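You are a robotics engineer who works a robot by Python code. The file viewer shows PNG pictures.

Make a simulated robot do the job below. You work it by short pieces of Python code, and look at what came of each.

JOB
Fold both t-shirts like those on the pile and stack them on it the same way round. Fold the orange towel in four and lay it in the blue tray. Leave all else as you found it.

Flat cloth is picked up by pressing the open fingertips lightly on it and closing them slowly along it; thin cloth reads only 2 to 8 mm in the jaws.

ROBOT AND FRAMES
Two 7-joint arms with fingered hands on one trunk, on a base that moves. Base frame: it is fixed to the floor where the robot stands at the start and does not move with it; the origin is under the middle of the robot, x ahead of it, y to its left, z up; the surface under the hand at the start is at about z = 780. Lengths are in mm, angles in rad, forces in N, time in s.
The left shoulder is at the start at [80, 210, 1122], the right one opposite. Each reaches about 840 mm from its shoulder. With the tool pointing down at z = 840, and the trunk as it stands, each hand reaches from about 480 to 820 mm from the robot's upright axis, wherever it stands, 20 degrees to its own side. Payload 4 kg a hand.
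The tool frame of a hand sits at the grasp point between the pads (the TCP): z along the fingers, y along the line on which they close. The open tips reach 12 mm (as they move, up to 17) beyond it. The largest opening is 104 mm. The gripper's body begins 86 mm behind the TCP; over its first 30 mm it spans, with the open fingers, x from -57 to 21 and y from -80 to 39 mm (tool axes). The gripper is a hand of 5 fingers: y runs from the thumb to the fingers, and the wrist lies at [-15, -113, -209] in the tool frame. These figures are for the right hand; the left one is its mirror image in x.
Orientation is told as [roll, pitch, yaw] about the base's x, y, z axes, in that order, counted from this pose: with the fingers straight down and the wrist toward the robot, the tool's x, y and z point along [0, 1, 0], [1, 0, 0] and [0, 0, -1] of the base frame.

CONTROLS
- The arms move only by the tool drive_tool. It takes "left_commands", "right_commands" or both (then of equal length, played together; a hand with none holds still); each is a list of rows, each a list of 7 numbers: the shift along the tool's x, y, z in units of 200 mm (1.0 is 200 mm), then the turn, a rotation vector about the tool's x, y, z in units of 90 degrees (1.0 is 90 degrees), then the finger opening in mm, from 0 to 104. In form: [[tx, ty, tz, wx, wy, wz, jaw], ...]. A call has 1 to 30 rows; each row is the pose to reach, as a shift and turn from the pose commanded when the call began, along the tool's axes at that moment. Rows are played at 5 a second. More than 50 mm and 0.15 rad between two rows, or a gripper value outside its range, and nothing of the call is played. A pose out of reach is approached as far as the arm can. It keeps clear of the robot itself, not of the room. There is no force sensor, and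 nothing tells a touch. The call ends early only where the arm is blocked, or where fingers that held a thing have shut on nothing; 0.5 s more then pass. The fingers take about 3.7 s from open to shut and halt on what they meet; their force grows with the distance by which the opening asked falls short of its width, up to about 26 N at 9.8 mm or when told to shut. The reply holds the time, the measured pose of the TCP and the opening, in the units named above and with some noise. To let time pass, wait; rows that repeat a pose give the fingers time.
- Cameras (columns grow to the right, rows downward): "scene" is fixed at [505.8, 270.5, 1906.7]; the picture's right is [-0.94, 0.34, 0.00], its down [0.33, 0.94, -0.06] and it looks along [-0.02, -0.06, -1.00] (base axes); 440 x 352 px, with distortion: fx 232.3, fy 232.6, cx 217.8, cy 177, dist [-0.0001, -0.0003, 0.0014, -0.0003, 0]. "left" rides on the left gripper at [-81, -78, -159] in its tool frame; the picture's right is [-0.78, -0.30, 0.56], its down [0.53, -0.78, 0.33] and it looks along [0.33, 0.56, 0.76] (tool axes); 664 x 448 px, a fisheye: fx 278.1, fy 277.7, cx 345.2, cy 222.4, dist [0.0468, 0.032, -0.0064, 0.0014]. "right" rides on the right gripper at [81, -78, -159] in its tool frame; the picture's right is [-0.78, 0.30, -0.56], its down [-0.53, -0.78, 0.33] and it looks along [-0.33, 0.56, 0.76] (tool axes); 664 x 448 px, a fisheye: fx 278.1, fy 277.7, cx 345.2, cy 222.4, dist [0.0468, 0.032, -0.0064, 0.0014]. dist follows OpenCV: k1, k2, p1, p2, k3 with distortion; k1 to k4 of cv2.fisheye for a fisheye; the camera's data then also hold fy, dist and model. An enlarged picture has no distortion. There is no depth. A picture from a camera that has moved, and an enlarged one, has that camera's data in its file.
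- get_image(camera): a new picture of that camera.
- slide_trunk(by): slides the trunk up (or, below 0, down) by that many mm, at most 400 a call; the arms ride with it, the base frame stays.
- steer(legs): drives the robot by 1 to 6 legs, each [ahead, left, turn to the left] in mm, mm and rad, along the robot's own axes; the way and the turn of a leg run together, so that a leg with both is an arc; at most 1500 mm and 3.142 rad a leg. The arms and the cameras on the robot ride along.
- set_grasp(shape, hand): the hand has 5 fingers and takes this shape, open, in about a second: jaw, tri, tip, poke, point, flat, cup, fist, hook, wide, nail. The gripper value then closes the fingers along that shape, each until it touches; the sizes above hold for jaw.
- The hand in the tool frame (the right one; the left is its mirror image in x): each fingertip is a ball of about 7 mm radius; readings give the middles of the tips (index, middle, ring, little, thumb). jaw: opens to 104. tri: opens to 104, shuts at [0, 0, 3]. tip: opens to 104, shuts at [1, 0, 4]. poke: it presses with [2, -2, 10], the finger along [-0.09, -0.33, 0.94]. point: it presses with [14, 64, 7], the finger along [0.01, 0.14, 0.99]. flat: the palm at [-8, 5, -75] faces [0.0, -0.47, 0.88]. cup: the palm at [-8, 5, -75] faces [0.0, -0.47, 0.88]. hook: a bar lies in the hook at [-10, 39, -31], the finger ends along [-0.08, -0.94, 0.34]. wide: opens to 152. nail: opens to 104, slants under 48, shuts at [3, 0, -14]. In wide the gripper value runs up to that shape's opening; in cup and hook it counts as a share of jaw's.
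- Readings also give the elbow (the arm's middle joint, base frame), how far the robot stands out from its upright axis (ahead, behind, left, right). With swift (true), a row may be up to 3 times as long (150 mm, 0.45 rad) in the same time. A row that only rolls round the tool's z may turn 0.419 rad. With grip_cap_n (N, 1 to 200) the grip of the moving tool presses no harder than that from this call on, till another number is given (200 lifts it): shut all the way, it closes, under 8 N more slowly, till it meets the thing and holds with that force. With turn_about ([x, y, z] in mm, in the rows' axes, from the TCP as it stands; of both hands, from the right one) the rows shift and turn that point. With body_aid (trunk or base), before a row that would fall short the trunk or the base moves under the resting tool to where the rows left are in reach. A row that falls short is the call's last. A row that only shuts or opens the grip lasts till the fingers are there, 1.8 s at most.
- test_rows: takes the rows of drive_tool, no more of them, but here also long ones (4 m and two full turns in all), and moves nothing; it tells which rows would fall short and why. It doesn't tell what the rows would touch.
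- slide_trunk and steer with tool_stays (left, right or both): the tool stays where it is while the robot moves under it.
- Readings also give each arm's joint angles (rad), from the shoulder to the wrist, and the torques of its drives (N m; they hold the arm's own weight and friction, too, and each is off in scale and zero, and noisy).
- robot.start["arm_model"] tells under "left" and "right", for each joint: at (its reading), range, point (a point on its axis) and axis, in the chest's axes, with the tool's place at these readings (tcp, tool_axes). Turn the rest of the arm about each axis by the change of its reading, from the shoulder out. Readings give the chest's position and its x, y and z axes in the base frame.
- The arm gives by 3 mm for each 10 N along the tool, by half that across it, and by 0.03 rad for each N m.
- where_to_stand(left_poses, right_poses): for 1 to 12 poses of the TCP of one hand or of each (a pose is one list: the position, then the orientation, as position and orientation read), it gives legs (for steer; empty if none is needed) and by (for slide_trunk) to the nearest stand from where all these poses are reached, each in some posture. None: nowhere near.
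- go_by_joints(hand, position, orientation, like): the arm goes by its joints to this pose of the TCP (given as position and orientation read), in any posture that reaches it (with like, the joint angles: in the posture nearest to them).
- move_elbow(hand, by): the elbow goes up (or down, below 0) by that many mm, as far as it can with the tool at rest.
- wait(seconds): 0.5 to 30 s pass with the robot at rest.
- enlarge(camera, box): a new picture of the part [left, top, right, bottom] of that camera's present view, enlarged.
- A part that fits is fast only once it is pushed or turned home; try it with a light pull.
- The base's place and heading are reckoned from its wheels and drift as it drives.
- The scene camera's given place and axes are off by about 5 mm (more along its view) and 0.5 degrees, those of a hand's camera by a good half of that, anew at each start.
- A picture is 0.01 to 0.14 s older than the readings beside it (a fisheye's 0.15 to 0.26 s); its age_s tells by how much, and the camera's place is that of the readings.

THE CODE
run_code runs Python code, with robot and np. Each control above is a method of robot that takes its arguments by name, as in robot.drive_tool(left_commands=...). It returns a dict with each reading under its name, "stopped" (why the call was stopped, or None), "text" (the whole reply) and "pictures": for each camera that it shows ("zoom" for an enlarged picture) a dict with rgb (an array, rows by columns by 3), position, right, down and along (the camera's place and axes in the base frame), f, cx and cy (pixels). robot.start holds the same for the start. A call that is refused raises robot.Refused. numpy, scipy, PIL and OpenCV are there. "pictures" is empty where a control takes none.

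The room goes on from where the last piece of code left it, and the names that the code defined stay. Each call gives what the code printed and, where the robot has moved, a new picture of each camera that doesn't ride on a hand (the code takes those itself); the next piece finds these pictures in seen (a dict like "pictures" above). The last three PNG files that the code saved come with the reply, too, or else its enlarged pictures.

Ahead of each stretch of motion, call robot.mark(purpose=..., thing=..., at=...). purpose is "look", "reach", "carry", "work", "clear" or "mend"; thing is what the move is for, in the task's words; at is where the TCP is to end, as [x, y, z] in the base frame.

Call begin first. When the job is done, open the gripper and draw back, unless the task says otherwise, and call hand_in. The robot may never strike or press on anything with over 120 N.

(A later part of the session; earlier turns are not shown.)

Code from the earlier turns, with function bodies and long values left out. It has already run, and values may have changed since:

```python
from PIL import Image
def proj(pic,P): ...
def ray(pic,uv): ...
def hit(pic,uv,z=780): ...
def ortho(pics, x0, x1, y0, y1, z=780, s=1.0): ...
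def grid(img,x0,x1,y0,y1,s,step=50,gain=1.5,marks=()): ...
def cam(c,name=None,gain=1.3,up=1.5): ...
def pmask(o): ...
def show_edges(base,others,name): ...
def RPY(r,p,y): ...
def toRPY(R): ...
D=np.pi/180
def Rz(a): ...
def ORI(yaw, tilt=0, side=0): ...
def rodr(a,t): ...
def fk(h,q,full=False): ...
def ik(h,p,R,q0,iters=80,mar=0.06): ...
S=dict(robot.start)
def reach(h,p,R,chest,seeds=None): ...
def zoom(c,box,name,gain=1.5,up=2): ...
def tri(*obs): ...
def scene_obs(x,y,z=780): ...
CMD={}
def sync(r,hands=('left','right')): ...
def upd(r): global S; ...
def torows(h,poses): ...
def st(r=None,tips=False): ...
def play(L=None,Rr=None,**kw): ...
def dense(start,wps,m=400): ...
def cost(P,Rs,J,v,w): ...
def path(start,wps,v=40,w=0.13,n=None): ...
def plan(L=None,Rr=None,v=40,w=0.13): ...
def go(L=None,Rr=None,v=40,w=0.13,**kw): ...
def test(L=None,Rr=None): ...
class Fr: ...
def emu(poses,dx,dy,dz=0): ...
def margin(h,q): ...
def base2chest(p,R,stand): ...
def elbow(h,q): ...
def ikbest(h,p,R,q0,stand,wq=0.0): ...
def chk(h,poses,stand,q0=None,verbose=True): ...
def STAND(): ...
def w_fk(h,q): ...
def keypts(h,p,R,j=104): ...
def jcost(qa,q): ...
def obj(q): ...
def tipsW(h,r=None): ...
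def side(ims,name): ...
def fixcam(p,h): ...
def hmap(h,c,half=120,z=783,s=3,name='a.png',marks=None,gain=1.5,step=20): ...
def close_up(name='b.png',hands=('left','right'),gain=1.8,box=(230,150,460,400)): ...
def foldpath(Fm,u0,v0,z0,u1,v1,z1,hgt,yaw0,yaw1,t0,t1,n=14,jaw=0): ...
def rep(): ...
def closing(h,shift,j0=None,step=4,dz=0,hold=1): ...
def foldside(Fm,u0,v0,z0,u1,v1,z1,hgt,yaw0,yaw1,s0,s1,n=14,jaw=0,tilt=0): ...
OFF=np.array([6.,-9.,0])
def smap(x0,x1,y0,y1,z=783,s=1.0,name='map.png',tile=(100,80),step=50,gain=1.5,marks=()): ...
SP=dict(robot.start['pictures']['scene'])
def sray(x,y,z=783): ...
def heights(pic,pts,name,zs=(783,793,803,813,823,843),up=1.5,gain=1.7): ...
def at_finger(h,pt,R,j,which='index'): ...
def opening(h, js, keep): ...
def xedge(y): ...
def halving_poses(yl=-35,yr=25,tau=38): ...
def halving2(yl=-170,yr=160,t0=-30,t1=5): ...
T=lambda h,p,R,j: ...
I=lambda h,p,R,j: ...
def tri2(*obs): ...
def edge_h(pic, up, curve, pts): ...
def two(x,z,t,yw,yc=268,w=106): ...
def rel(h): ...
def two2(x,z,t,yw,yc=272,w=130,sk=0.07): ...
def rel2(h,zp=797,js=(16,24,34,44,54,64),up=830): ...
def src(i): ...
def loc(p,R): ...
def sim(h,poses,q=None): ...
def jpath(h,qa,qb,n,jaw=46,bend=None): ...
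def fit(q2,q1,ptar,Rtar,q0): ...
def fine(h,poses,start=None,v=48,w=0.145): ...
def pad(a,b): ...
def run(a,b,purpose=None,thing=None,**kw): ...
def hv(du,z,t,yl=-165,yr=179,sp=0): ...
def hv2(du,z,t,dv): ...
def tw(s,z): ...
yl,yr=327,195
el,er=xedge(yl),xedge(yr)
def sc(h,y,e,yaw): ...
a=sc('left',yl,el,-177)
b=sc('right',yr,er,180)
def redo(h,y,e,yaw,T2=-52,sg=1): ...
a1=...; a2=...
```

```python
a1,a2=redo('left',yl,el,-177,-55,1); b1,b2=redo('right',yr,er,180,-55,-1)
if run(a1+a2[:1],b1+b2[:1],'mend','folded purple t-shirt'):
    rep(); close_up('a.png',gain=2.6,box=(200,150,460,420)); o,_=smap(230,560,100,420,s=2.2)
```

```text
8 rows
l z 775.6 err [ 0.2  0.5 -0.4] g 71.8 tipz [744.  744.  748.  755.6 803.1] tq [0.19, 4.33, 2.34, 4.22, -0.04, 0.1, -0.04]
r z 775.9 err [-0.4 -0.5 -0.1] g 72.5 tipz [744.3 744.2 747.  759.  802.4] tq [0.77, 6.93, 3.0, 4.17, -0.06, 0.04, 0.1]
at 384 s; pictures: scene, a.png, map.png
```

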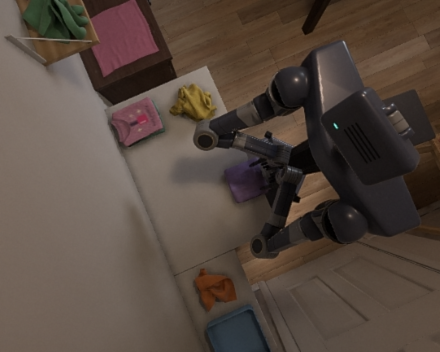

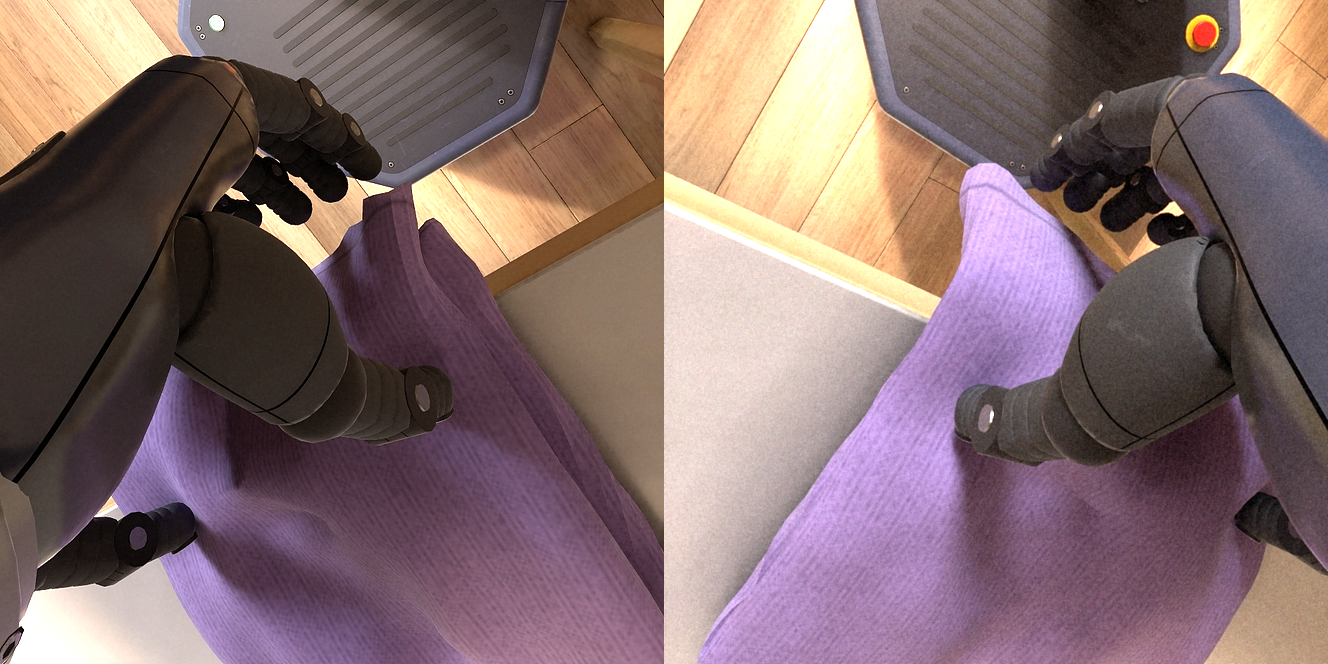

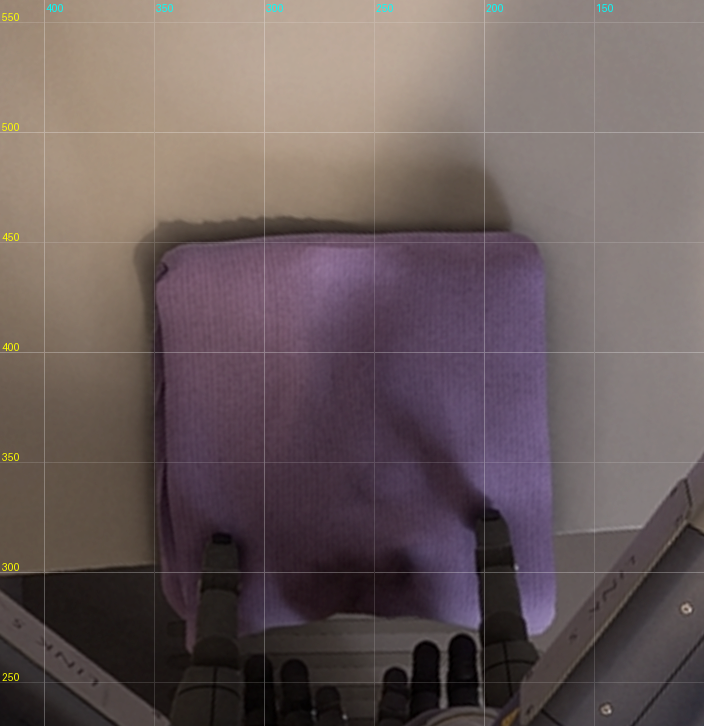

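```python
zl=fixcam(zoom('left',[300,190,430,320],'a.png',2.8,1),'left'); zr=fixcam(zoom('right',[280,180,410,310],'b.png',2.8,1),'right')
o,_=smap(230,340,150,370,s=4.5,step=20,tile=(52,44),gain=2.4)
```

```text
at 387 s; pictures: a.png, b.png, map.png
```

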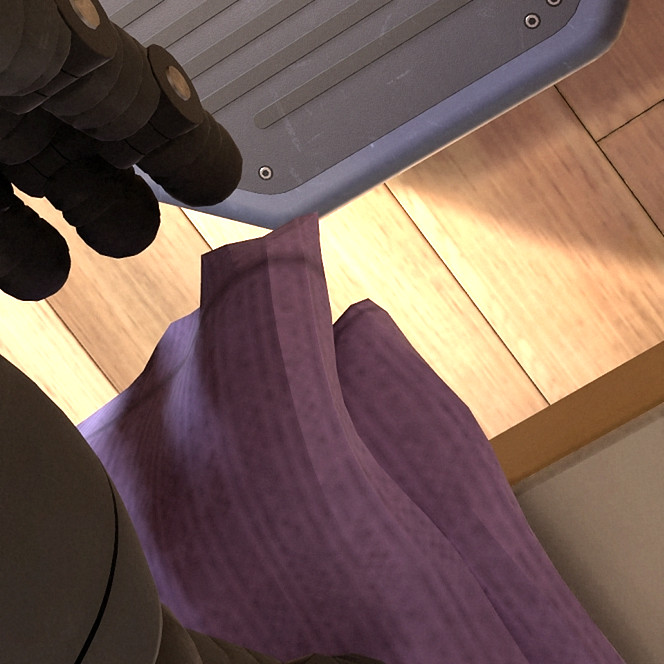

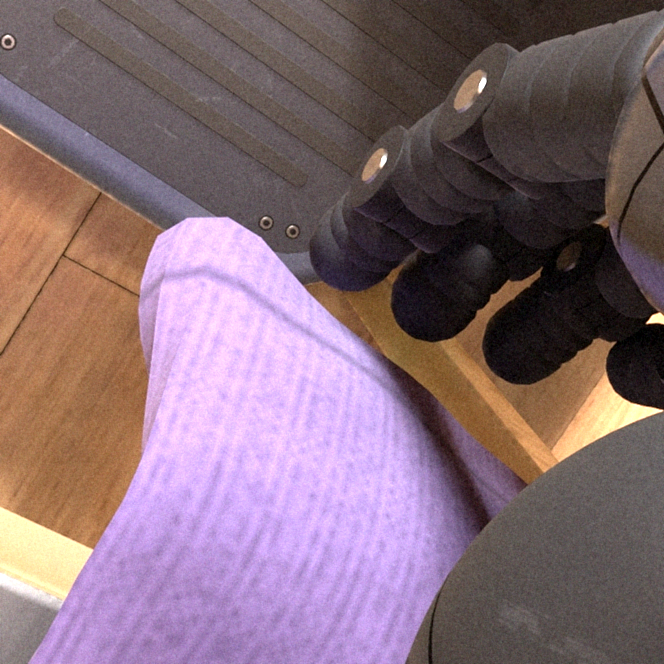

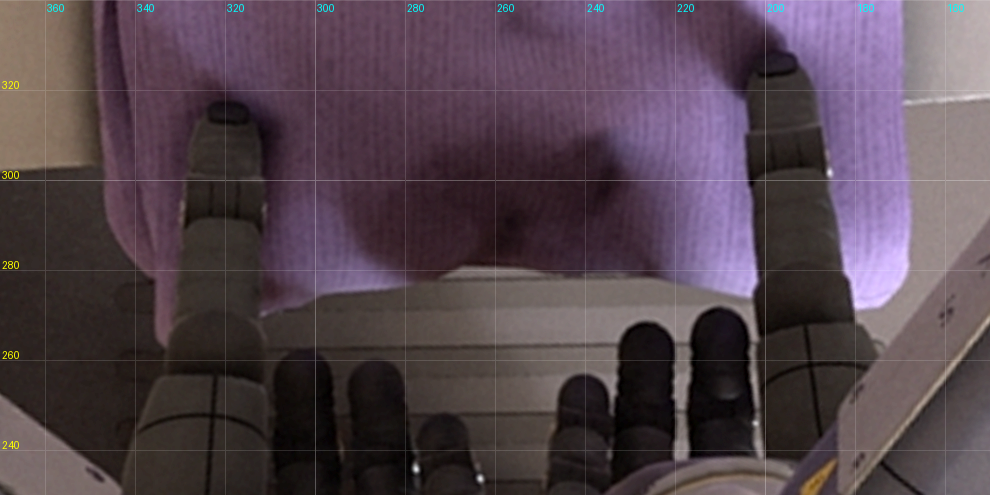

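```python
print('L hem corner',tri2((262,335),(zl,(318,213),1)))
print('L collar-half corner'); edge_h(zl,1,[(335,320),(368,298),(470,410)],[(279,337),(292,346)])
print('L hem mid'); edge_h(zl,1,[(200,305),(165,325),(120,395),(78,425)],[(272,306),(275,295),(278,280)])
print('R hem'); edge_h(zr,1,[(140,300),(160,235),(190,217),(232,218),(262,240),(310,295),(385,355),(440,405),(522,482)],[(272,177),(279,169),(274,203),(278,220),(279,245)])
```

```text
L hem corner (array([259.6, 338.8, 761.7]), [3.4, 3.4])
L collar-half corner
(279, 337) [278. 337. 776.] 33.7
(292, 346) [291. 347. 776.] 10.7
L hem mid
(272, 306) [271. 306. 776.] 20.5
(275, 295) [274. 295. 776.] 34.8
(278, 280) [277. 280. 776.] 107.5
R hem
(272, 177) [271. 176. 776.] 69.3
(279, 169) [278. 168. 776.] 33.2
(274, 203) [273. 203. 776.] 55.2
(278, 220) [277. 220. 776.] 62.6
(279, 245) [278. 245. 776.] 114.9
at 387 s; pictures: none, as the robot has not moved
```

```python
def edge_h(pic,up,curve,pts,z0=690,z1=900):
    C=np.array(curve,float)/up; CC=np.vstack([np.linspace(C[i],C[i+1],50) for i in range(len(C)-1)])
    for x,y in pts:
        o,d=sray(x,y); zs=np.arange(z0,z1,1.); P=o+d*((zs-o[2])/d[2])[:,None]; uv=proj(pic,P)
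        dist=np.linalg.norm(uv[:,None]-CC[None],axis=2).min(1); k=dist.argmin(); print((x,y),P[k].round(),round(dist[k],1))
print('L collar-half corner'); edge_h(zl,1,[(335,320),(368,298),(470,410)],[(279,337),(292,346)])
print('L hem mid'); edge_h(zl,1,[(200,305),(165,325),(120,395),(78,425)],[(272,306),(275,295),(278,280)])
print('R hem'); edge_h(zr,1,[(140,300),(160,235),(190,217),(232,218),(262,240),(310,295),(385,355),(440,405),(522,482)],[(272,177),(279,169),(274,203),(278,220),(279,245)])
```

```text
L collar-half corner
(279, 337) [275. 338. 766.] 1.0
(292, 346) [290. 347. 773.] 1.1
L hem mid
(272, 306) [267. 307. 759.] 0.6
(275, 295) [271. 296. 764.] 1.0
(278, 280) [272. 281. 752.] 21.5
R hem
(272, 177) [265. 174. 749.] 1.3
(279, 169) [274. 167. 758.] 0.5
(274, 203) [267. 201. 752.] 0.8
(278, 220) [270. 219. 746.] 0.7
(279, 245) [272. 245. 750.] 11.0
at 387 s; pictures: none, as the robot has not moved
```

```python
yl,yr=325,193; el,er=xedge(yl),xedge(yr)
def scoop(h,y,e,yaw,d):
    out=[I(h,[e+dx-dd*d,y,z],ORI(yaw,t),j) for dx,dd,z,t,j in [(-56,0,735,-47,86),(-40,0,730,-51,98),(-22,.6,733,-53,100),(-14,.7,747,-54,92),(-14,.8,763,-55,78),(-17,1,777,-55,66),(-19,1,790,-55,56)]]
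    cl=[]
    for j in (49,42,35,28,21,14,7,0,0):
        p,R,_=I(h,[e-19-d,y,792],ORI(yaw,-55),max(j,9)); cl.append((p,R,j))
    return out,cl
a1,a2=scoop('left',yl,el,-177,0); b1,b2=scoop('right',yr,er,180,7)
print([keypts('left',*q)[4].round().tolist() for q in a1],[keypts('right',*q)[4].round().tolist() for q in b1])
if run(a1,b1,'reach','folded purple t-shirt',grip_cap_n=12):
    rep(); close_up('a.png',gain=2.6,box=(220,150,460,400))
```

```text
[[318.0, 323.0, 810.0], [336.0, 323.0, 819.0], [352.0, 323.0, 826.0], [354.0, 322.0, 834.0], [344.0, 322.0, 840.0], [334.0, 321.0, 844.0], [327.0, 321.0, 849.0]] [[327.0, 199.0, 810.0], [345.0, 199.0, 819.0], [357.0, 199.0, 826.0], [358.0, 199.0, 834.0], [348.0, 199.0, 840.0], [337.0, 199.0, 844.0], [329.0, 199.0, 849.0]]
7 rows
l z 821.3 err [ 0.6  0.8 -0.1] g 66.8 tipz [786.2 784.4 789.8 796.  851.1] tq [-0.45, 3.92, 2.15, 3.25, -0.39, -0.27, -0.01]
r z 821.8 err [ 0.1 -0.1  0.4] g 63.4 tipz [787.1 789.1 792.  797.6 852.1] tq [0.8, 6.32, 2.58, 3.71, -0.26, -0.26, 0.18]
at 391 s; pictures: scene, a.png
```

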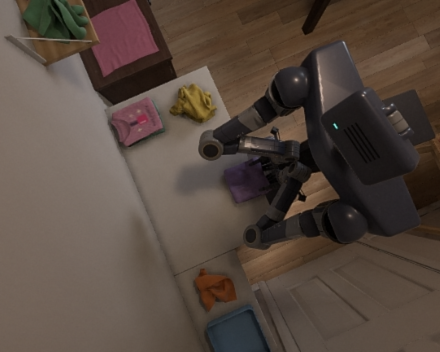

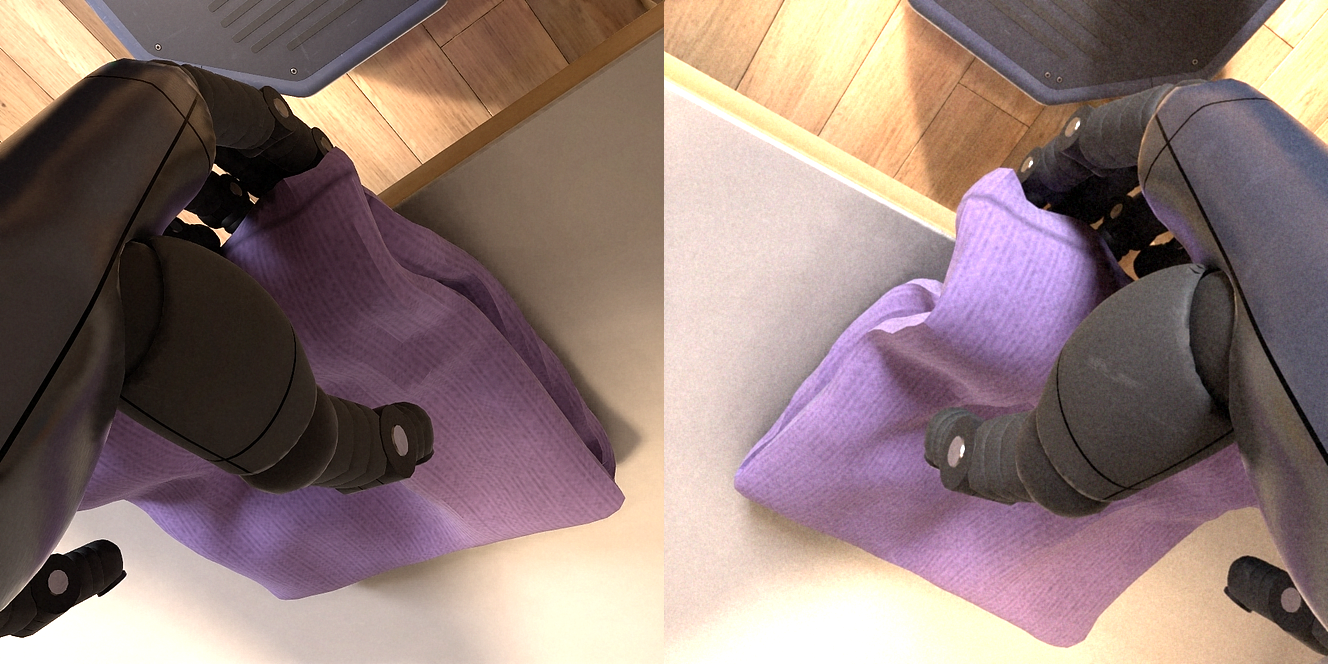

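```python
if run(a2,b2,None,grip_cap_n=12):
    rep(); close_up('a.png',gain=2.6,box=(220,150,460,400))
    pL0=CMD['left'][0].copy(); pR0=CMD['right'][0].copy(); print(pL0,pR0)
    a,b=plan([(pL0+[2,0,30],ORI(-177,-50),0),(pL0+[14,0,70],ORI(-177,-42),0)],[(pR0+[2,0,30],ORI(180,-50),0),(pR0+[14,0,70],ORI(180,-42),0)],v=20)
    if run(a,b,'carry','folded purple t-shirt'):
        rep(); close_up('b.png',gain=2.6,box=(180,130,480,440))
```

```text
9 rows
l z 803.2 err [ 0.6  0.4 -0.9] g 6.8 tipz [792.9 792.6 798.1 804.9 809.4] tq [-0.3, 4.94, 2.3, 3.33, -0.21, -0.3, 0.03]
r z 804.2 err [ 0.2 -0.3  0.1] g 5.7 tipz [795.  792.5 798.9 806.9 813.2] tq [1.07, 6.6, 2.73, 4.34, -0.19, -0.26, 0.18]
[291.51538248 319.19696242 804.12413028] [293.71030906 199.         804.12413028]
4 rows
l z 874.2 err [-0.2  0.4  0.1] g 6.5 tipz [864.6 863.7 870.1 878.9 878.6] tq [-0.8, 6.12, 2.36, 1.4, -0.17, -0.17, 0.07]
r z 874.7 err [ 0.5 -0.8  0.6] g 5.2 tipz [865.6 863.9 870.1 880.3 881.3] tq [0.72, 7.31, 2.94, 2.76, -0.05, -0.07, 0.21]
at 398 s; pictures: scene, a.png, b.png
```

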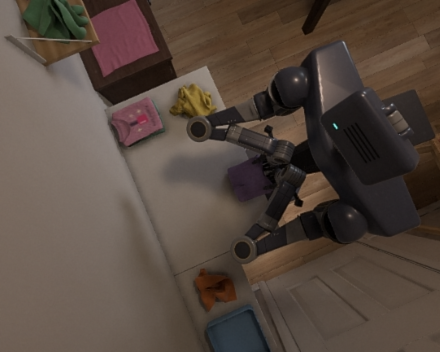

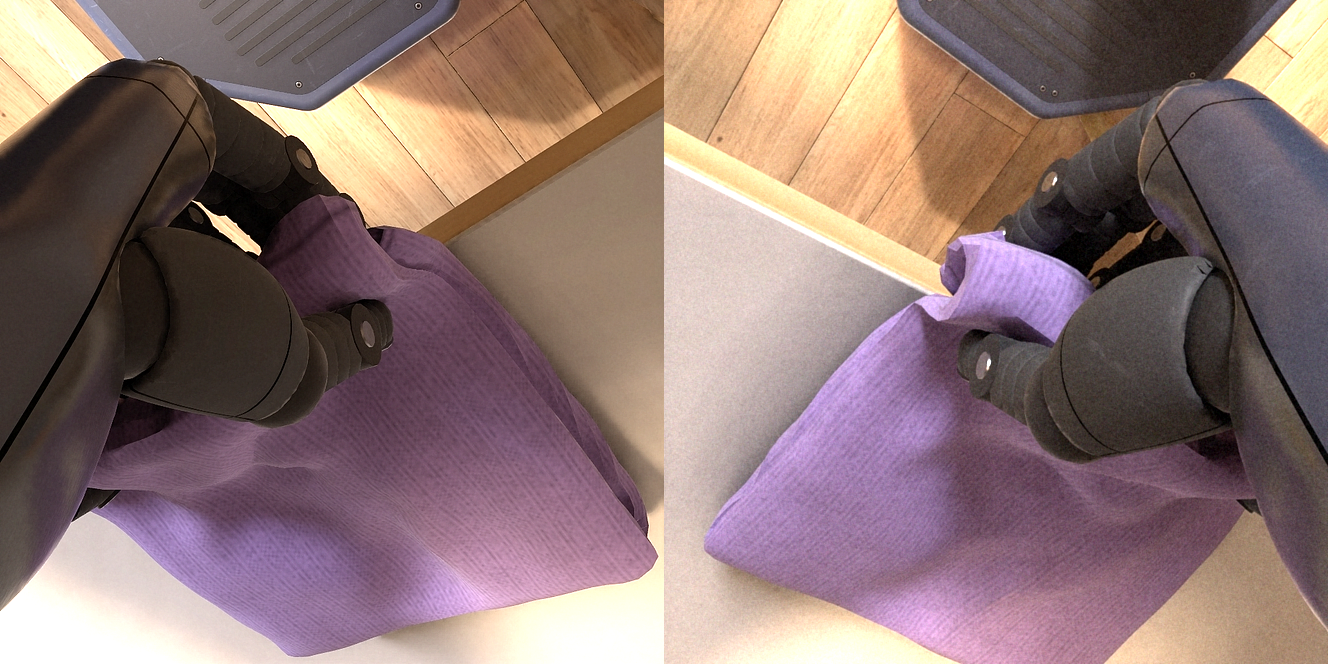

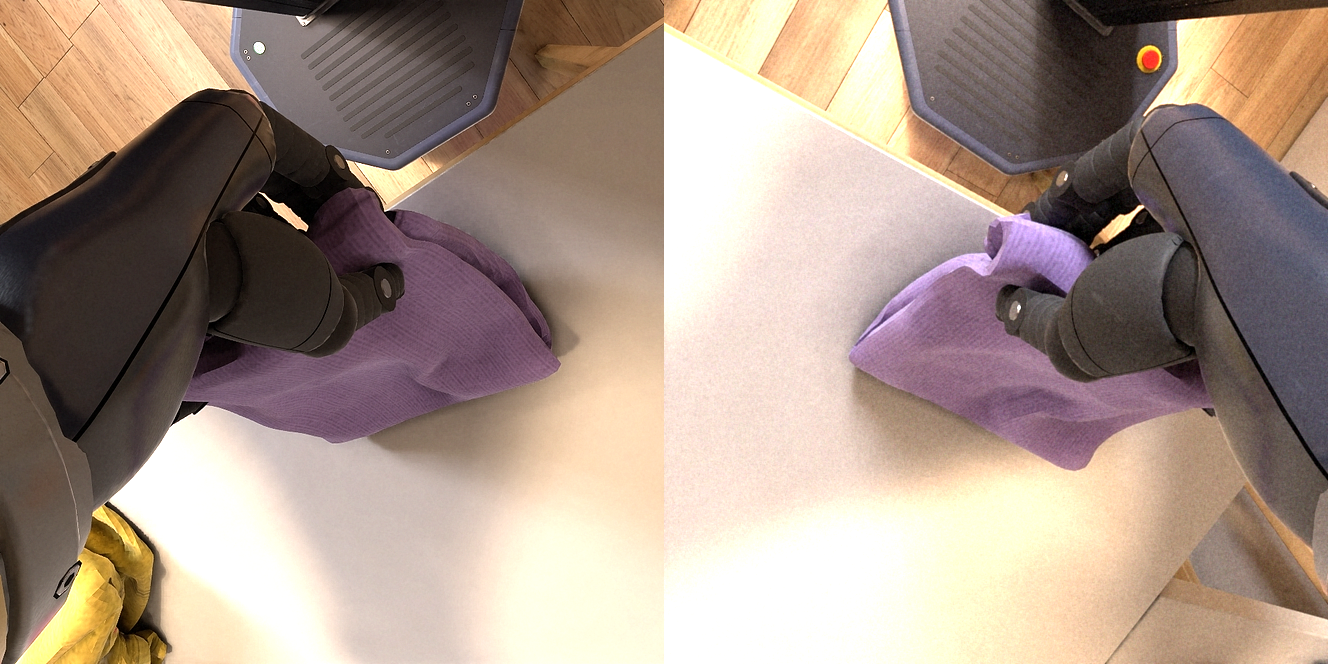

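```python
def hang(x,z,t,yc=259,w=61,ang=0,yl=-175,yr=178):
    c=np.array([x,yc,z]); v=np.array([-np.sin(ang*D),np.cos(ang*D),0])
    return (c+v*w,ORI(yl+ang,t),0),(c-v*w,ORI(yr+ang,t),0)
W=[hang(345,945,-34,w=61),hang(410,1020,-27,w=62),hang(450,1075,-24,w=62)]
a,b=plan([w[0] for w in W],[w[1] for w in W],v=30)
if run(a,b,'carry','folded purple t-shirt'):
    st(); cam('left','l.png',1.8); cam('right','r.png',1.8)
    o,_=smap(600,920,-330,-30,z=820,s=3,step=20,tile=(64,56))
```

```text
9 rows
left [ 449.8  321.5 1075.3] rpy [   0.3   24.3 -175. ] grip 6.8 err [-0.2  0.5  0.3] q [ 0.4   1.84 -1.22  1.79  2.15 -1.83 -1.51] elb [ 460.  600. 1239.]
right [ 450.   196.8 1075.7] rpy [-1.00e-01  2.41e+01  1.78e+02] grip 5.2 err [ 0.  -0.2  0.7] q [ 0.41  1.86 -1.23  1.79  2.17 -1.83 -1.56] elb [ 459.  -82. 1246.]
t 400.4 base [119.5, 258.8, 0.004] chest [122.5, 259.0, 1167.1] stopped None
at 402 s; pictures: scene, l.png, r.png, map.png
```

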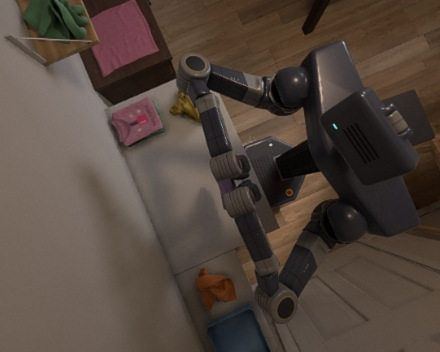

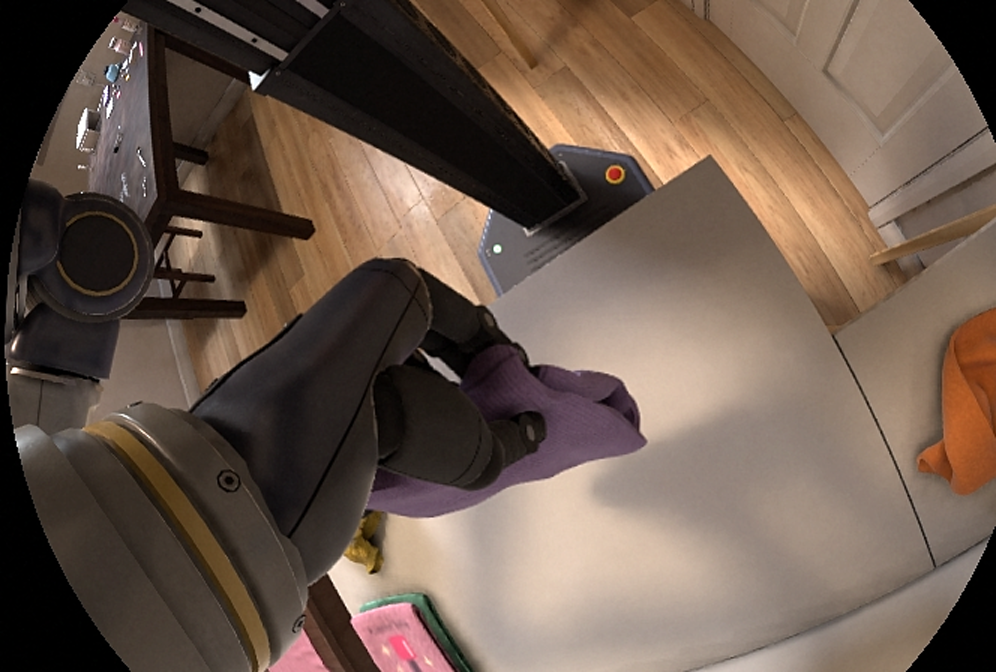

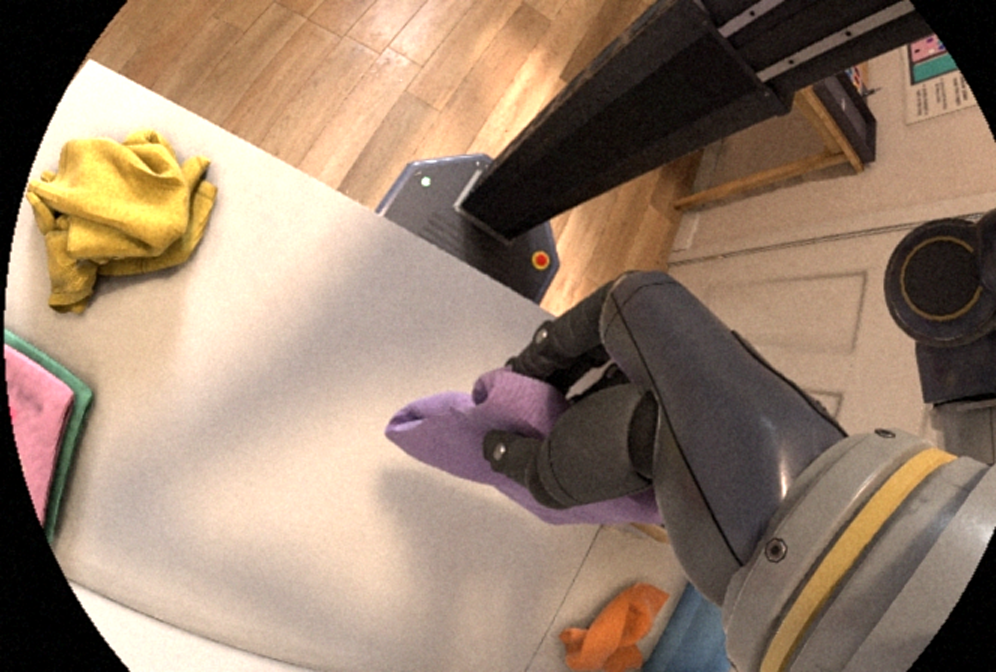

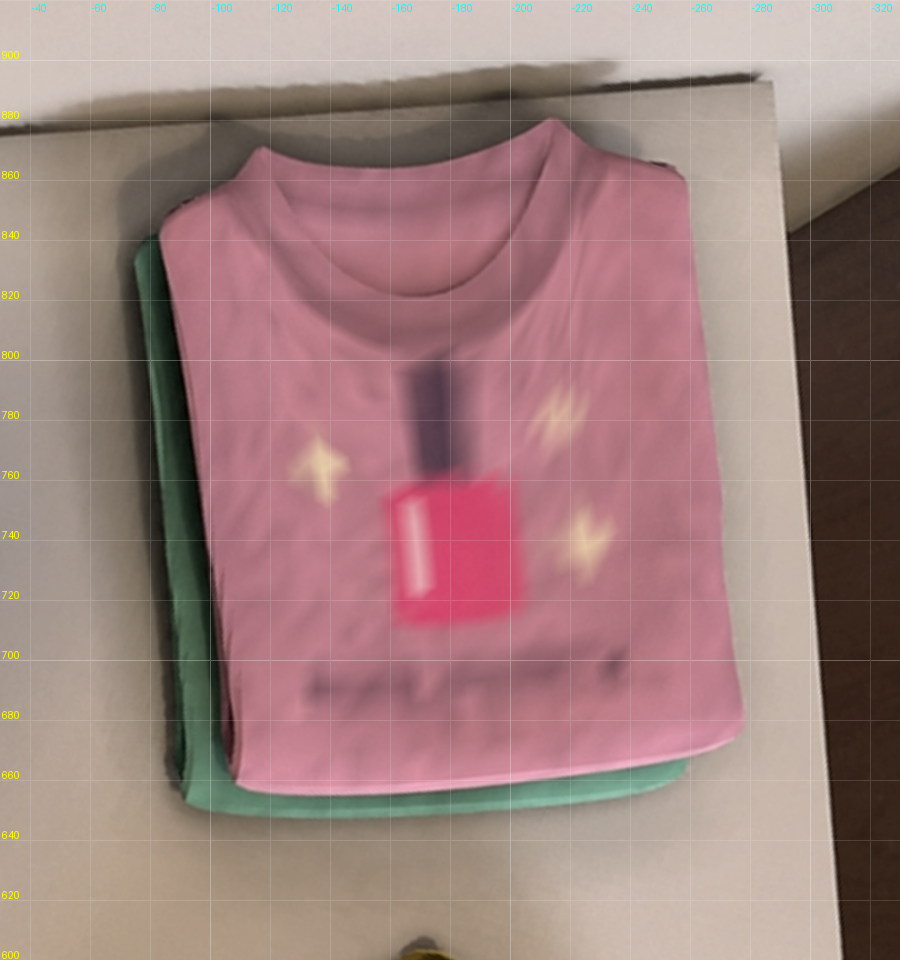

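```python
def emu2(poses,st_):
    bx,by,hd=S['robot x, y, heading']; Q=Rz(hd-st_[2]); return [(Q@(np.array(p)-[st_[0],st_[1],0])+[bx,by,0],Q@R,j) for p,R,j in poses]
def ride(pose,st_):
    bx,by,hd=S['robot x, y, heading']; Q=Rz(st_[2]-hd); return (Q@(np.array(pose[0])-[bx,by,0])+[st_[0],st_[1],0],Q@pose[1],pose[2])
FP=Fr((661,-192),6.5)
def onp(u,z,t,v=0,w=62,yl=-175,yr=178):
    c=FP.P(u,v,z); return hang(c[0],z,t,yc=c[1],w=w,ang=6.5,yl=yl,yr=yr)
WP=[onp(0,1050,-24),onp(6,1002,-24),onp(42,982,-22),onp(92,935,-22),onp(136,882,-24),onp(156,853,-26),onp(190,850,-36)]
for st_ in [(290,20,0),(300,5,0),(300,10,-0.15),(280,40,-0.25),(300,0,-0.25)]:
    a=path(ride(CMD['left'],st_),[w[0] for w in WP]); b=path(ride(CMD['right'],st_),[w[1] for w in WP],n=len(a)); a,b=pad(a,b)
    ea,eb=emu2(a,st_),emu2(b,st_)
    print(st_,len(a),test(ea,eb).split('\n')[0][:260])
```

```text
(290, 20, 0) 14 left hand would fall short: row 5 (row 5: the arm would meet the other arm; short by 26.0 mm and 0.017 rad; another posture of the arm reaches the last pose; with body_aid the robot looks for a place from which the rows are in reach)
(300, 5, 0) 14 left hand would fall short: row 5 (row 5: the arm would meet the other arm; short by 17.0 mm and 0.017 rad; another posture of the arm reaches the last pose; with body_aid the robot looks for a place from which the rows are in reach)
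(300, 10, -0.15) 13 every row is in reach
(280, 40, -0.25) 13 every row is in reach
(300, 0, -0.25) 12 every row is in reach
at 402 s; pictures: scene
```

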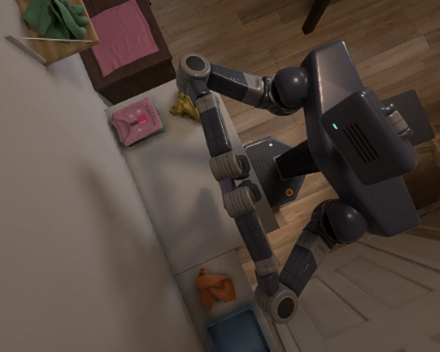

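```python
st_=(280,40,-0.25)
a=path(ride(CMD['left'],st_),[w[0] for w in WP]); b=path(ride(CMD['right'],st_),[w[1] for w in WP],n=len(a)); a,b=pad(a,b)
for h,pp in (('left',a),('right',b)):
    for (q,ok),p in list(zip(sim(h,emu2(pp,st_)),pp))[::3]:
        P=w_fk(h,q)[2]; print(h[0],ok,p[0].round(),'elb',ride((P[3],np.eye(3),0),st_)[0].round(),'wr',ride((P[5],np.eye(3),0),st_)[0].round())
def drive(st_):
    bx,by,hd=S['robot x, y, heading']; th=st_[2]-hd; d=Rz(-hd-th/2)[:2,:2]@np.array([st_[0]-bx,st_[1]-by])/(np.sinc(th/2/np.pi))
    r=robot.steer(legs=[[float(d[0]),float(d[1]),float(th)]]); upd(r); J={h:CMD[h][2] for h in CMD}; sync(r)
    for h in J: CMD[h][2]=J[h]
    print('base',r['robot x, y, heading'],r['stopped']); return r
robot.mark(purpose='carry',thing='folded purple t-shirt',at=[600,-42,1075])
r=drive(st_); st(); print(CMD['left'][2])
cam('left','l.png',1.8); cam('right','r.png',1.8)
```

```text
l True [ 623.  -20. 1074.] elb [ 700.  250. 1244.] wr [ 640.  -37. 1312.]
l True [ 649. -125. 1058.] elb [ 694.  158. 1243.] wr [ 670. -137. 1295.]
l True [ 697. -125.  981.] elb [ 704.  165. 1200.] wr [ 727. -135. 1217.]
l True [ 775. -117.  900.] elb [ 704.  157. 1160.] wr [ 799. -127. 1137.]
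l True [ 843. -109.  850.] elb [ 699.  141. 1144.] wr [ 815. -130. 1086.]
r True [ 601. -138. 1075.] elb [ 510. -395. 1234.] wr [ 623. -128. 1312.]
r True [ 655. -240. 1062.] elb [ 466. -431. 1230.] wr [ 674. -225. 1300.]
r True [ 705. -249.  985.] elb [ 495. -418. 1191.] wr [ 729. -232. 1222.]
r True [ 787. -240.  903.] elb [ 544. -368. 1153.] wr [ 807. -223. 1140.]
r True [ 857. -232.  850.] elb [ 555. -347. 1125.] wr [ 825. -220. 1086.]
base [280.8, 38.6, -0.25] None
left [ 614.8   19.1 1074.7] rpy [1.000e-01 2.420e+01 1.708e+02] grip 6.8 err [0. 0. 0.] q [ 0.4   1.84 -1.22  1.79  2.15 -1.83 -1.5 ] elb [ 694.  286. 1239.]
right [ 584.7 -102.3 1075. ] rpy [  0.   24.  163.7] grip 5.2 err [0. 0. 0.] q [ 0.41  1.86 -1.23  1.79  2.17 -1.83 -1.56] elb [ 525. -374. 1245.]
t 404.9 base [280.8, 38.6, -0.25] chest [282.8, 39.2, 1167.1] stopped None
0.0
at 405 s; pictures: scene, l.png, r.png
```

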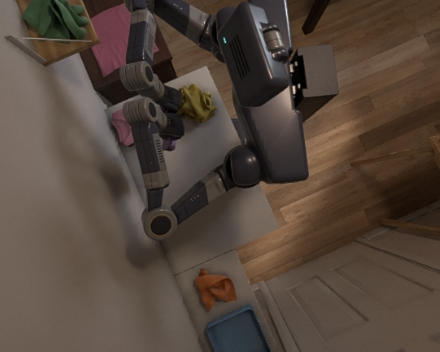

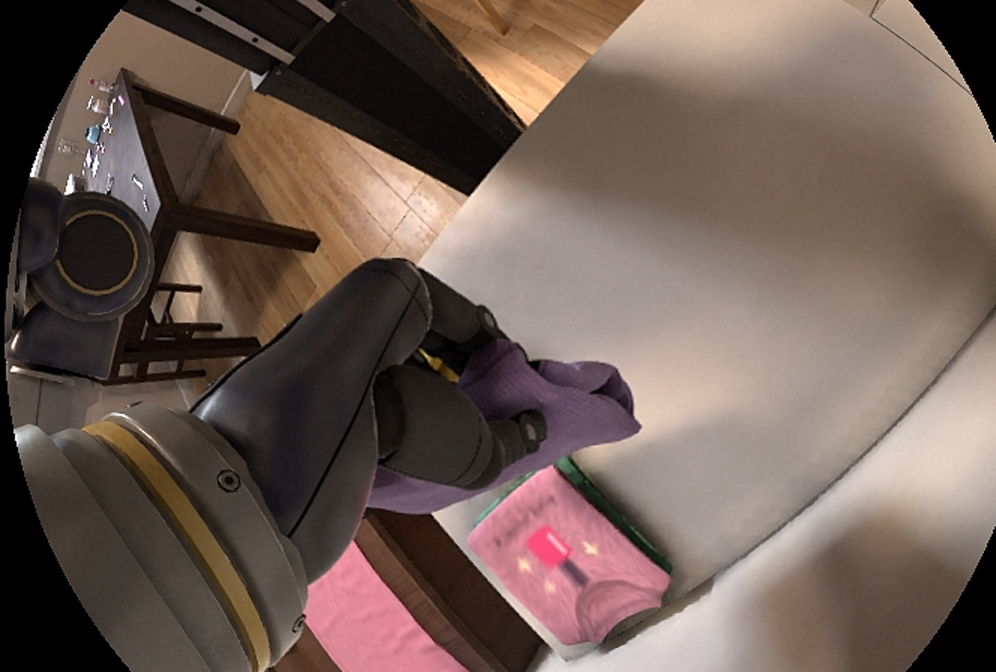

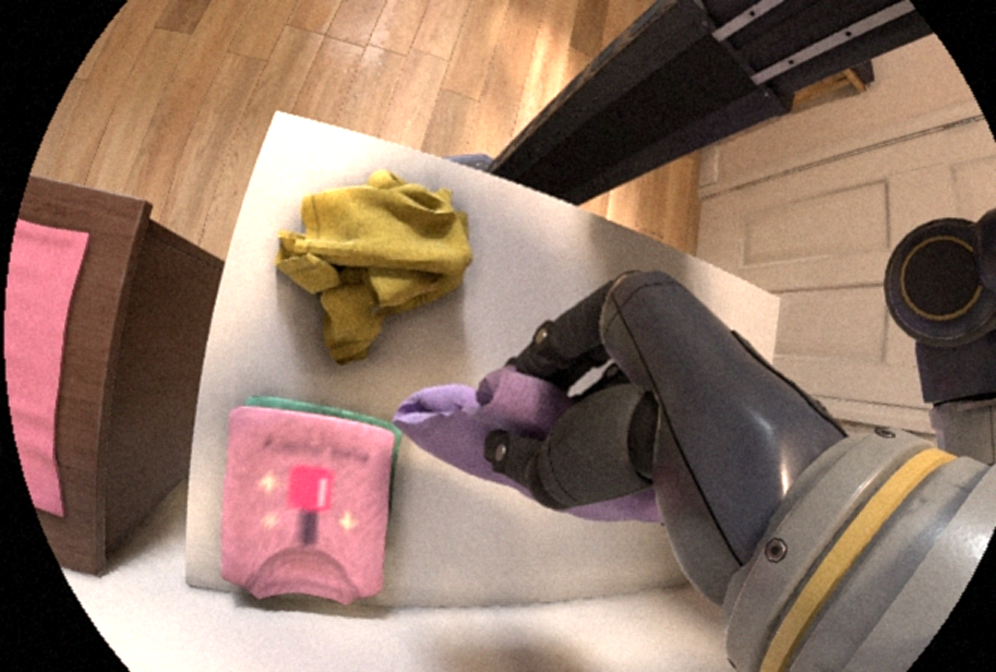

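```python
side([hmap('left',(770,-180),half=150,z=820,s=2,name=None,marks=[]),hmap('right',(770,-180),half=150,z=820,s=2,name=None,marks=[])],'a.png')
pl=fixcam(cam('left'),'left'); pr=fixcam(cam('right'),'right')
for uv in [(188,583),(400,606),(600,595)]: print('wall foot',hit(pr,(uv[0]/1.5,uv[1]/1.5),781.6).round())
for nm,p,uv in (('Lcorner',pl,(641,430)),('Rcorner',pr,(393,420))):
    print(nm,[hit(p,(uv[0]/1.5,uv[1]/1.5),z).round().tolist() for z in (870,885,900,915)])
```

```text
wall foot [ 906. -305.  782.]
wall foot [889. -46. 782.]
wall foot [866. 260. 782.]
Lcorner [[679.0, 8.0, 870.0], [677.0, 12.0, 885.0], [675.0, 15.0, 900.0], [674.0, 19.0, 915.0]]
Rcorner [[633.0, -122.0, 870.0], [631.0, -124.0, 885.0], [628.0, -126.0, 900.0], [625.0, -129.0, 915.0]]
at 405 s; pictures: a.png
```

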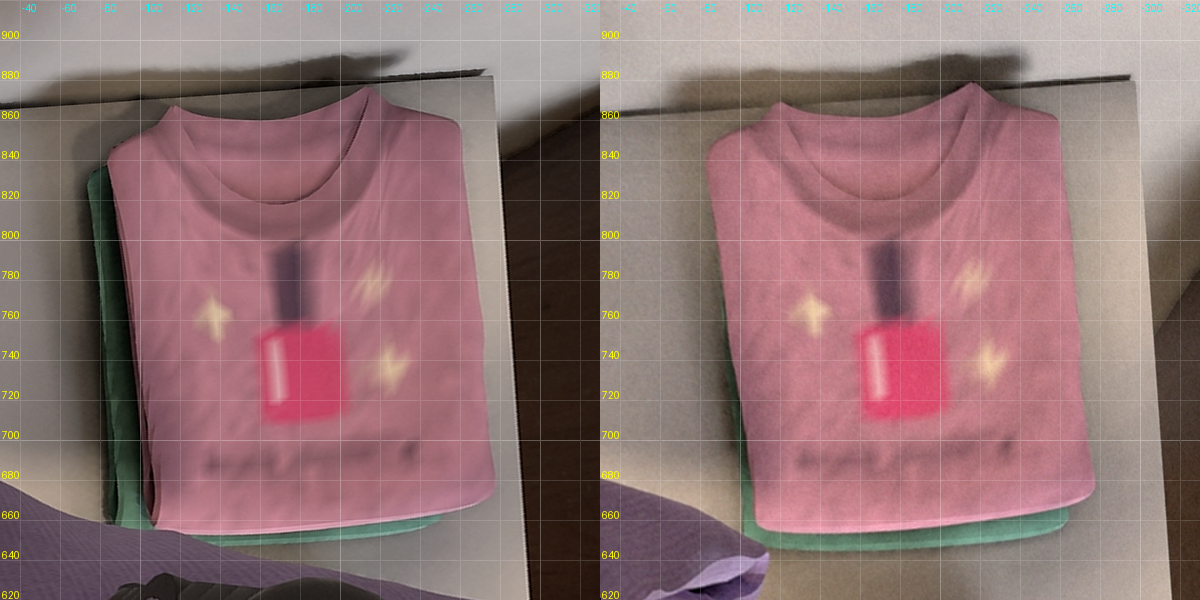

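```python
FP=Fr((659,-191),6.5)
W=[onp(-25,1062,-18,v=60),onp(-12,1035,-10)]
a,b=plan([w[0] for w in W],[w[1] for w in W],v=28)
if run(a,b,'carry','folded purple t-shirt'):
    st(); pl=fixcam(cam('left','l.png',1.8),'left'); pr=fixcam(cam('right','r.png',1.8),'right'); o,_=smap(560,900,-330,-10,z=840,s=2.5,step=20,tile=(64,56))
```

```text
NOT PLAYED left hand would fall short: row 7 (row 7: the arm would meet the other arm; short by 10.0 mm and 0.017 rad; another posture of the arm reaches the last pose; with body_aid the robot looks for a place from which the rows are in reach)
at 405 s; pictures: scene
```

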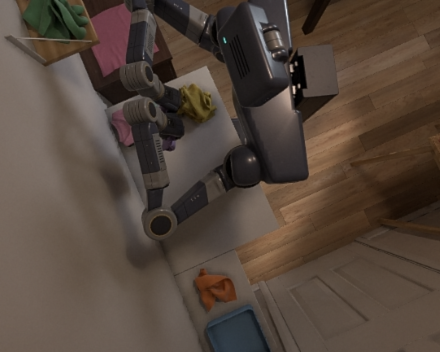

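```python
def onp(u,z,t,v=0,w=62,yl=-172,yr=172,sd=4):
    c=FP.P(u,v,z); vv=np.r_[FP.v,0]
    return (c+vv*w,ORI(yl+6.5,t,sd),0),(c-vv*w,ORI(yr+6.5,t,-sd),0)
for sd in (0,4,7):
  for t0 in (-10,-14):
    W=[onp(-25,1062,-18,v=60,sd=sd),onp(-12,1035,t0,sd=sd),onp(-4,998,t0,sd=sd),onp(42,978,t0,sd=sd),onp(92,935,t0-4,sd=sd),onp(136,882,-21,sd=sd),onp(156,853,-25,sd=sd),onp(190,850,-36,sd=sd)]
    a,b=plan([w[0] for w in W],[w[1] for w in W],v=28); print(sd,t0,test(a,b).split('\n')[0][:150])
```

```text
0 -10 right hand would fall short: row 6 (row 6: the arm would meet the robot's body; short by 14.0 mm and 0.017 rad; another posture of the arm reaches the
0 -14 every row is in reach
4 -10 every row is in reach
4 -14 every row is in reach
7 -10 every row is in reach
7 -14 every row is in reach
at 405 s; pictures: scene
```

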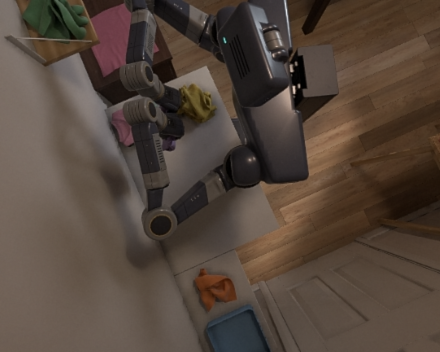

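```python
W=[onp(-25,1062,-18,v=60),onp(-14,1035,-11)]
a,b=plan([w[0] for w in W],[w[1] for w in W],v=28)
if run(a,b,'carry','folded purple t-shirt'):
    st(); pl=fixcam(cam('left','l.png',1.8),'left'); pr=fixcam(cam('right','r.png',1.8),'right'); o,_=smap(560,900,-330,-10,z=840,s=2.5,step=20,tile=(64,56))
```

```text
7 rows
left [ 638.5 -130.8 1035.2] rpy [   4.    10.9 -165.6] grip 6.8 err [0.4 0.2 0.2] q [ 0.04  1.71 -1.4   1.28  2.09 -1.62 -1.36] elb [ 704.  183. 1205.]
right [ 652.2 -254.9 1035.2] rpy [ -3.9  11.4 178.5] grip 4.9 err [ 0.1 -0.7  0.2] q [ 0.65  1.82 -1.51  1.42  2.12 -2.   -2.53] elb [ 471. -423. 1241.]
t 407.5 base [280.8, 38.7, -0.25] chest [282.9, 38.5, 1167.0] stopped None
at 409 s; pictures: scene, l.png, r.png, map.png
```

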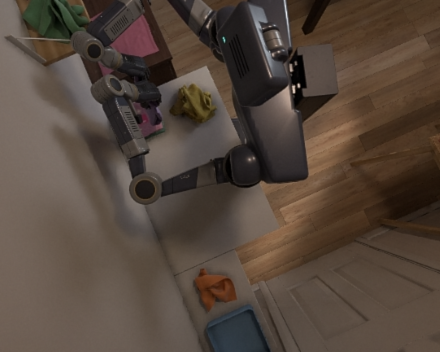

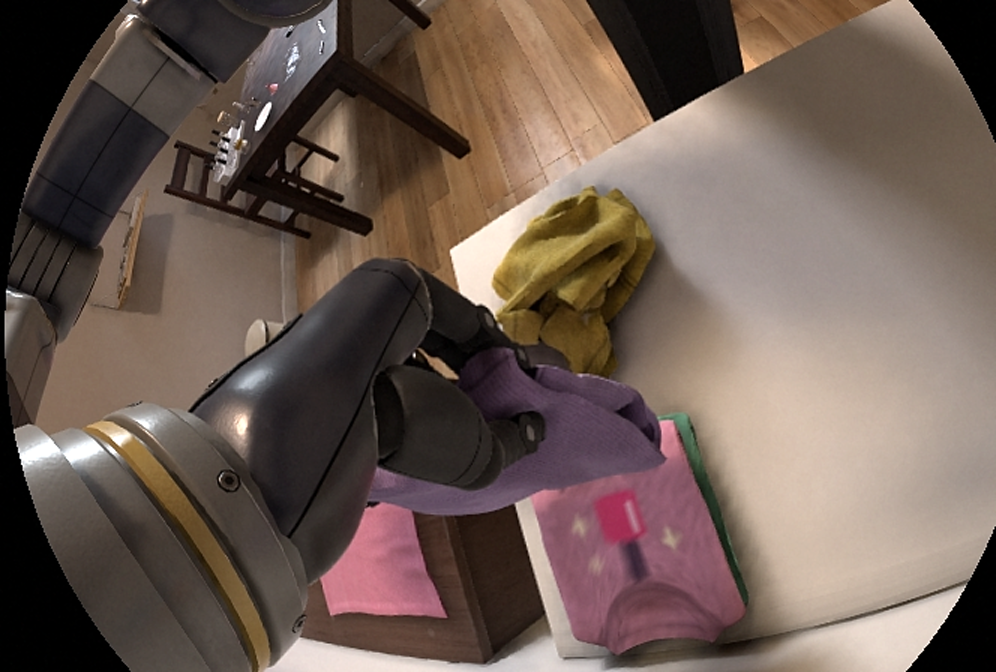

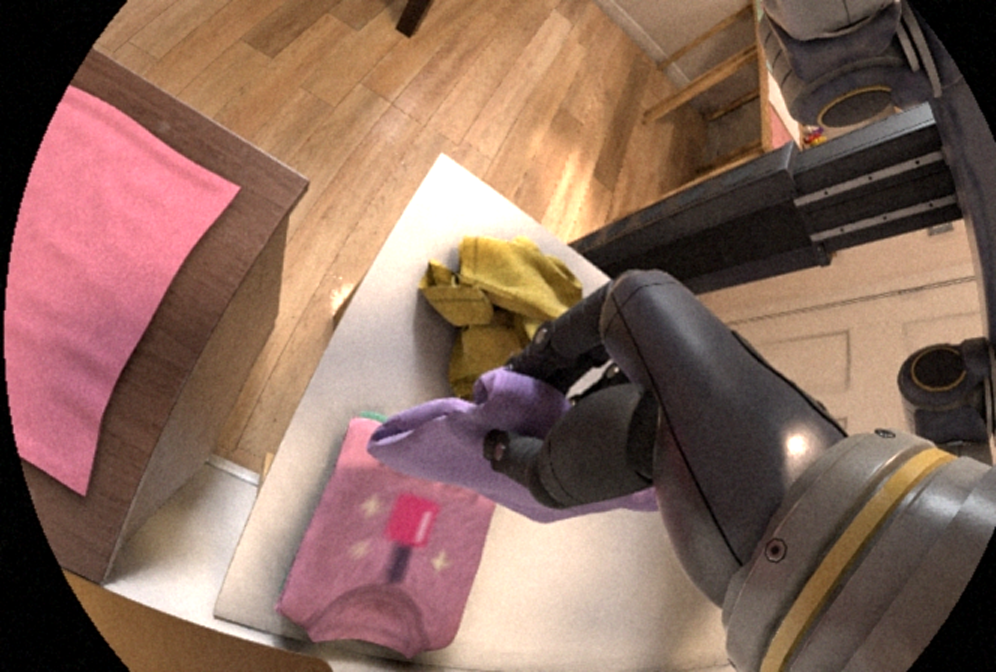

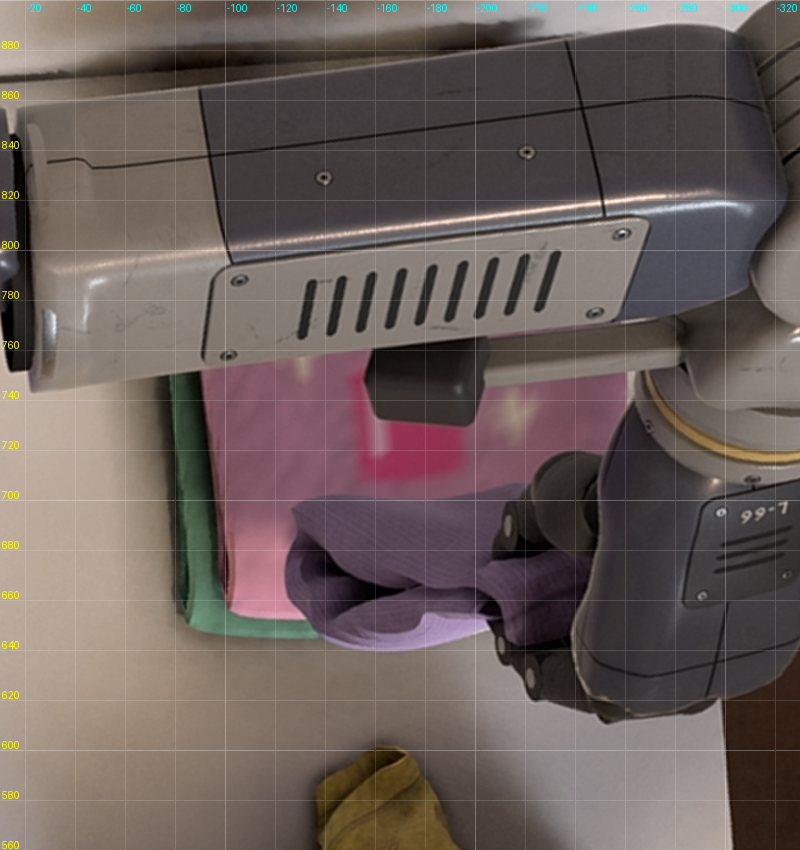

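```python
def m783(x,y,z):
    o=np.array(SP['position'])+OFF; d=np.array([x,y,z])-o; return tuple((o+d*(783-o[2])/d[2])[:2])
print(tri2(m783(697,-127,840),(pl,(664,461),1.5)), tri2(m783(672,-124,840),(pl,(660,430),1.5)))
print([hit(pr,(368/1.5,452/1.5),z).round().tolist() for z in (850,865,880)],[hit(pr,(380/1.5,425/1.5),z).round().tolist() for z in (850,865,880)])
```

```text
(array([ 686.6, -108.2,  894.2]), [1.4, 1.4]) (array([ 663.5, -105.8,  892.7]), [1.0, 1.0])
[[695.0, -260.0, 850.0], [695.0, -264.0, 865.0], [695.0, -268.0, 880.0]] [[670.0, -262.0, 850.0], [671.0, -266.0, 865.0], [672.0, -269.0, 880.0]]
at 409 s; pictures: none, as the robot has not moved
```

```python
W=[onp(-32,1000,-11),onp(-32,970,-11),onp(-2,966,-10),onp(30,960,-10),onp(82,934,-12),onp(118,899,-17),onp(139,870,-21),onp(149,853,-23)]
a,b=plan([w[0] for w in W],[w[1] for w in W],v=22)
if run(a,b,'carry','folded purple t-shirt'):
    st(); pl=fixcam(cam('left','l.png',1.8),'left'); pr=fixcam(cam('right','r.png',1.8),'right'); o,_=smap(600,920,-330,-10,z=838,s=2.5,step=20,tile=(64,56))
```

```text
14 rows
left [ 800.1 -112.3  854.2] rpy [   3.9   22.9 -165.8] grip 7.0 err [0.1 0.2 1.2] q [-0.01  1.45 -1.64  0.84  1.78 -1.44 -1.86] elb [ 702.  168. 1131.]
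right [ 814.5 -235.6  853.4] rpy [ -4.1  22.9 178.6] grip 4.9 err [0.4 0.1 0.4] q [ 0.26  1.5  -1.76  0.81  1.79 -1.6  -2.85] elb [ 560. -344. 1149.]
t 414.3 base [280.8, 38.7, -0.25] chest [283.3, 38.8, 1165.1] stopped None
at 414 s; pictures: scene, l.png, r.png, map.png
```

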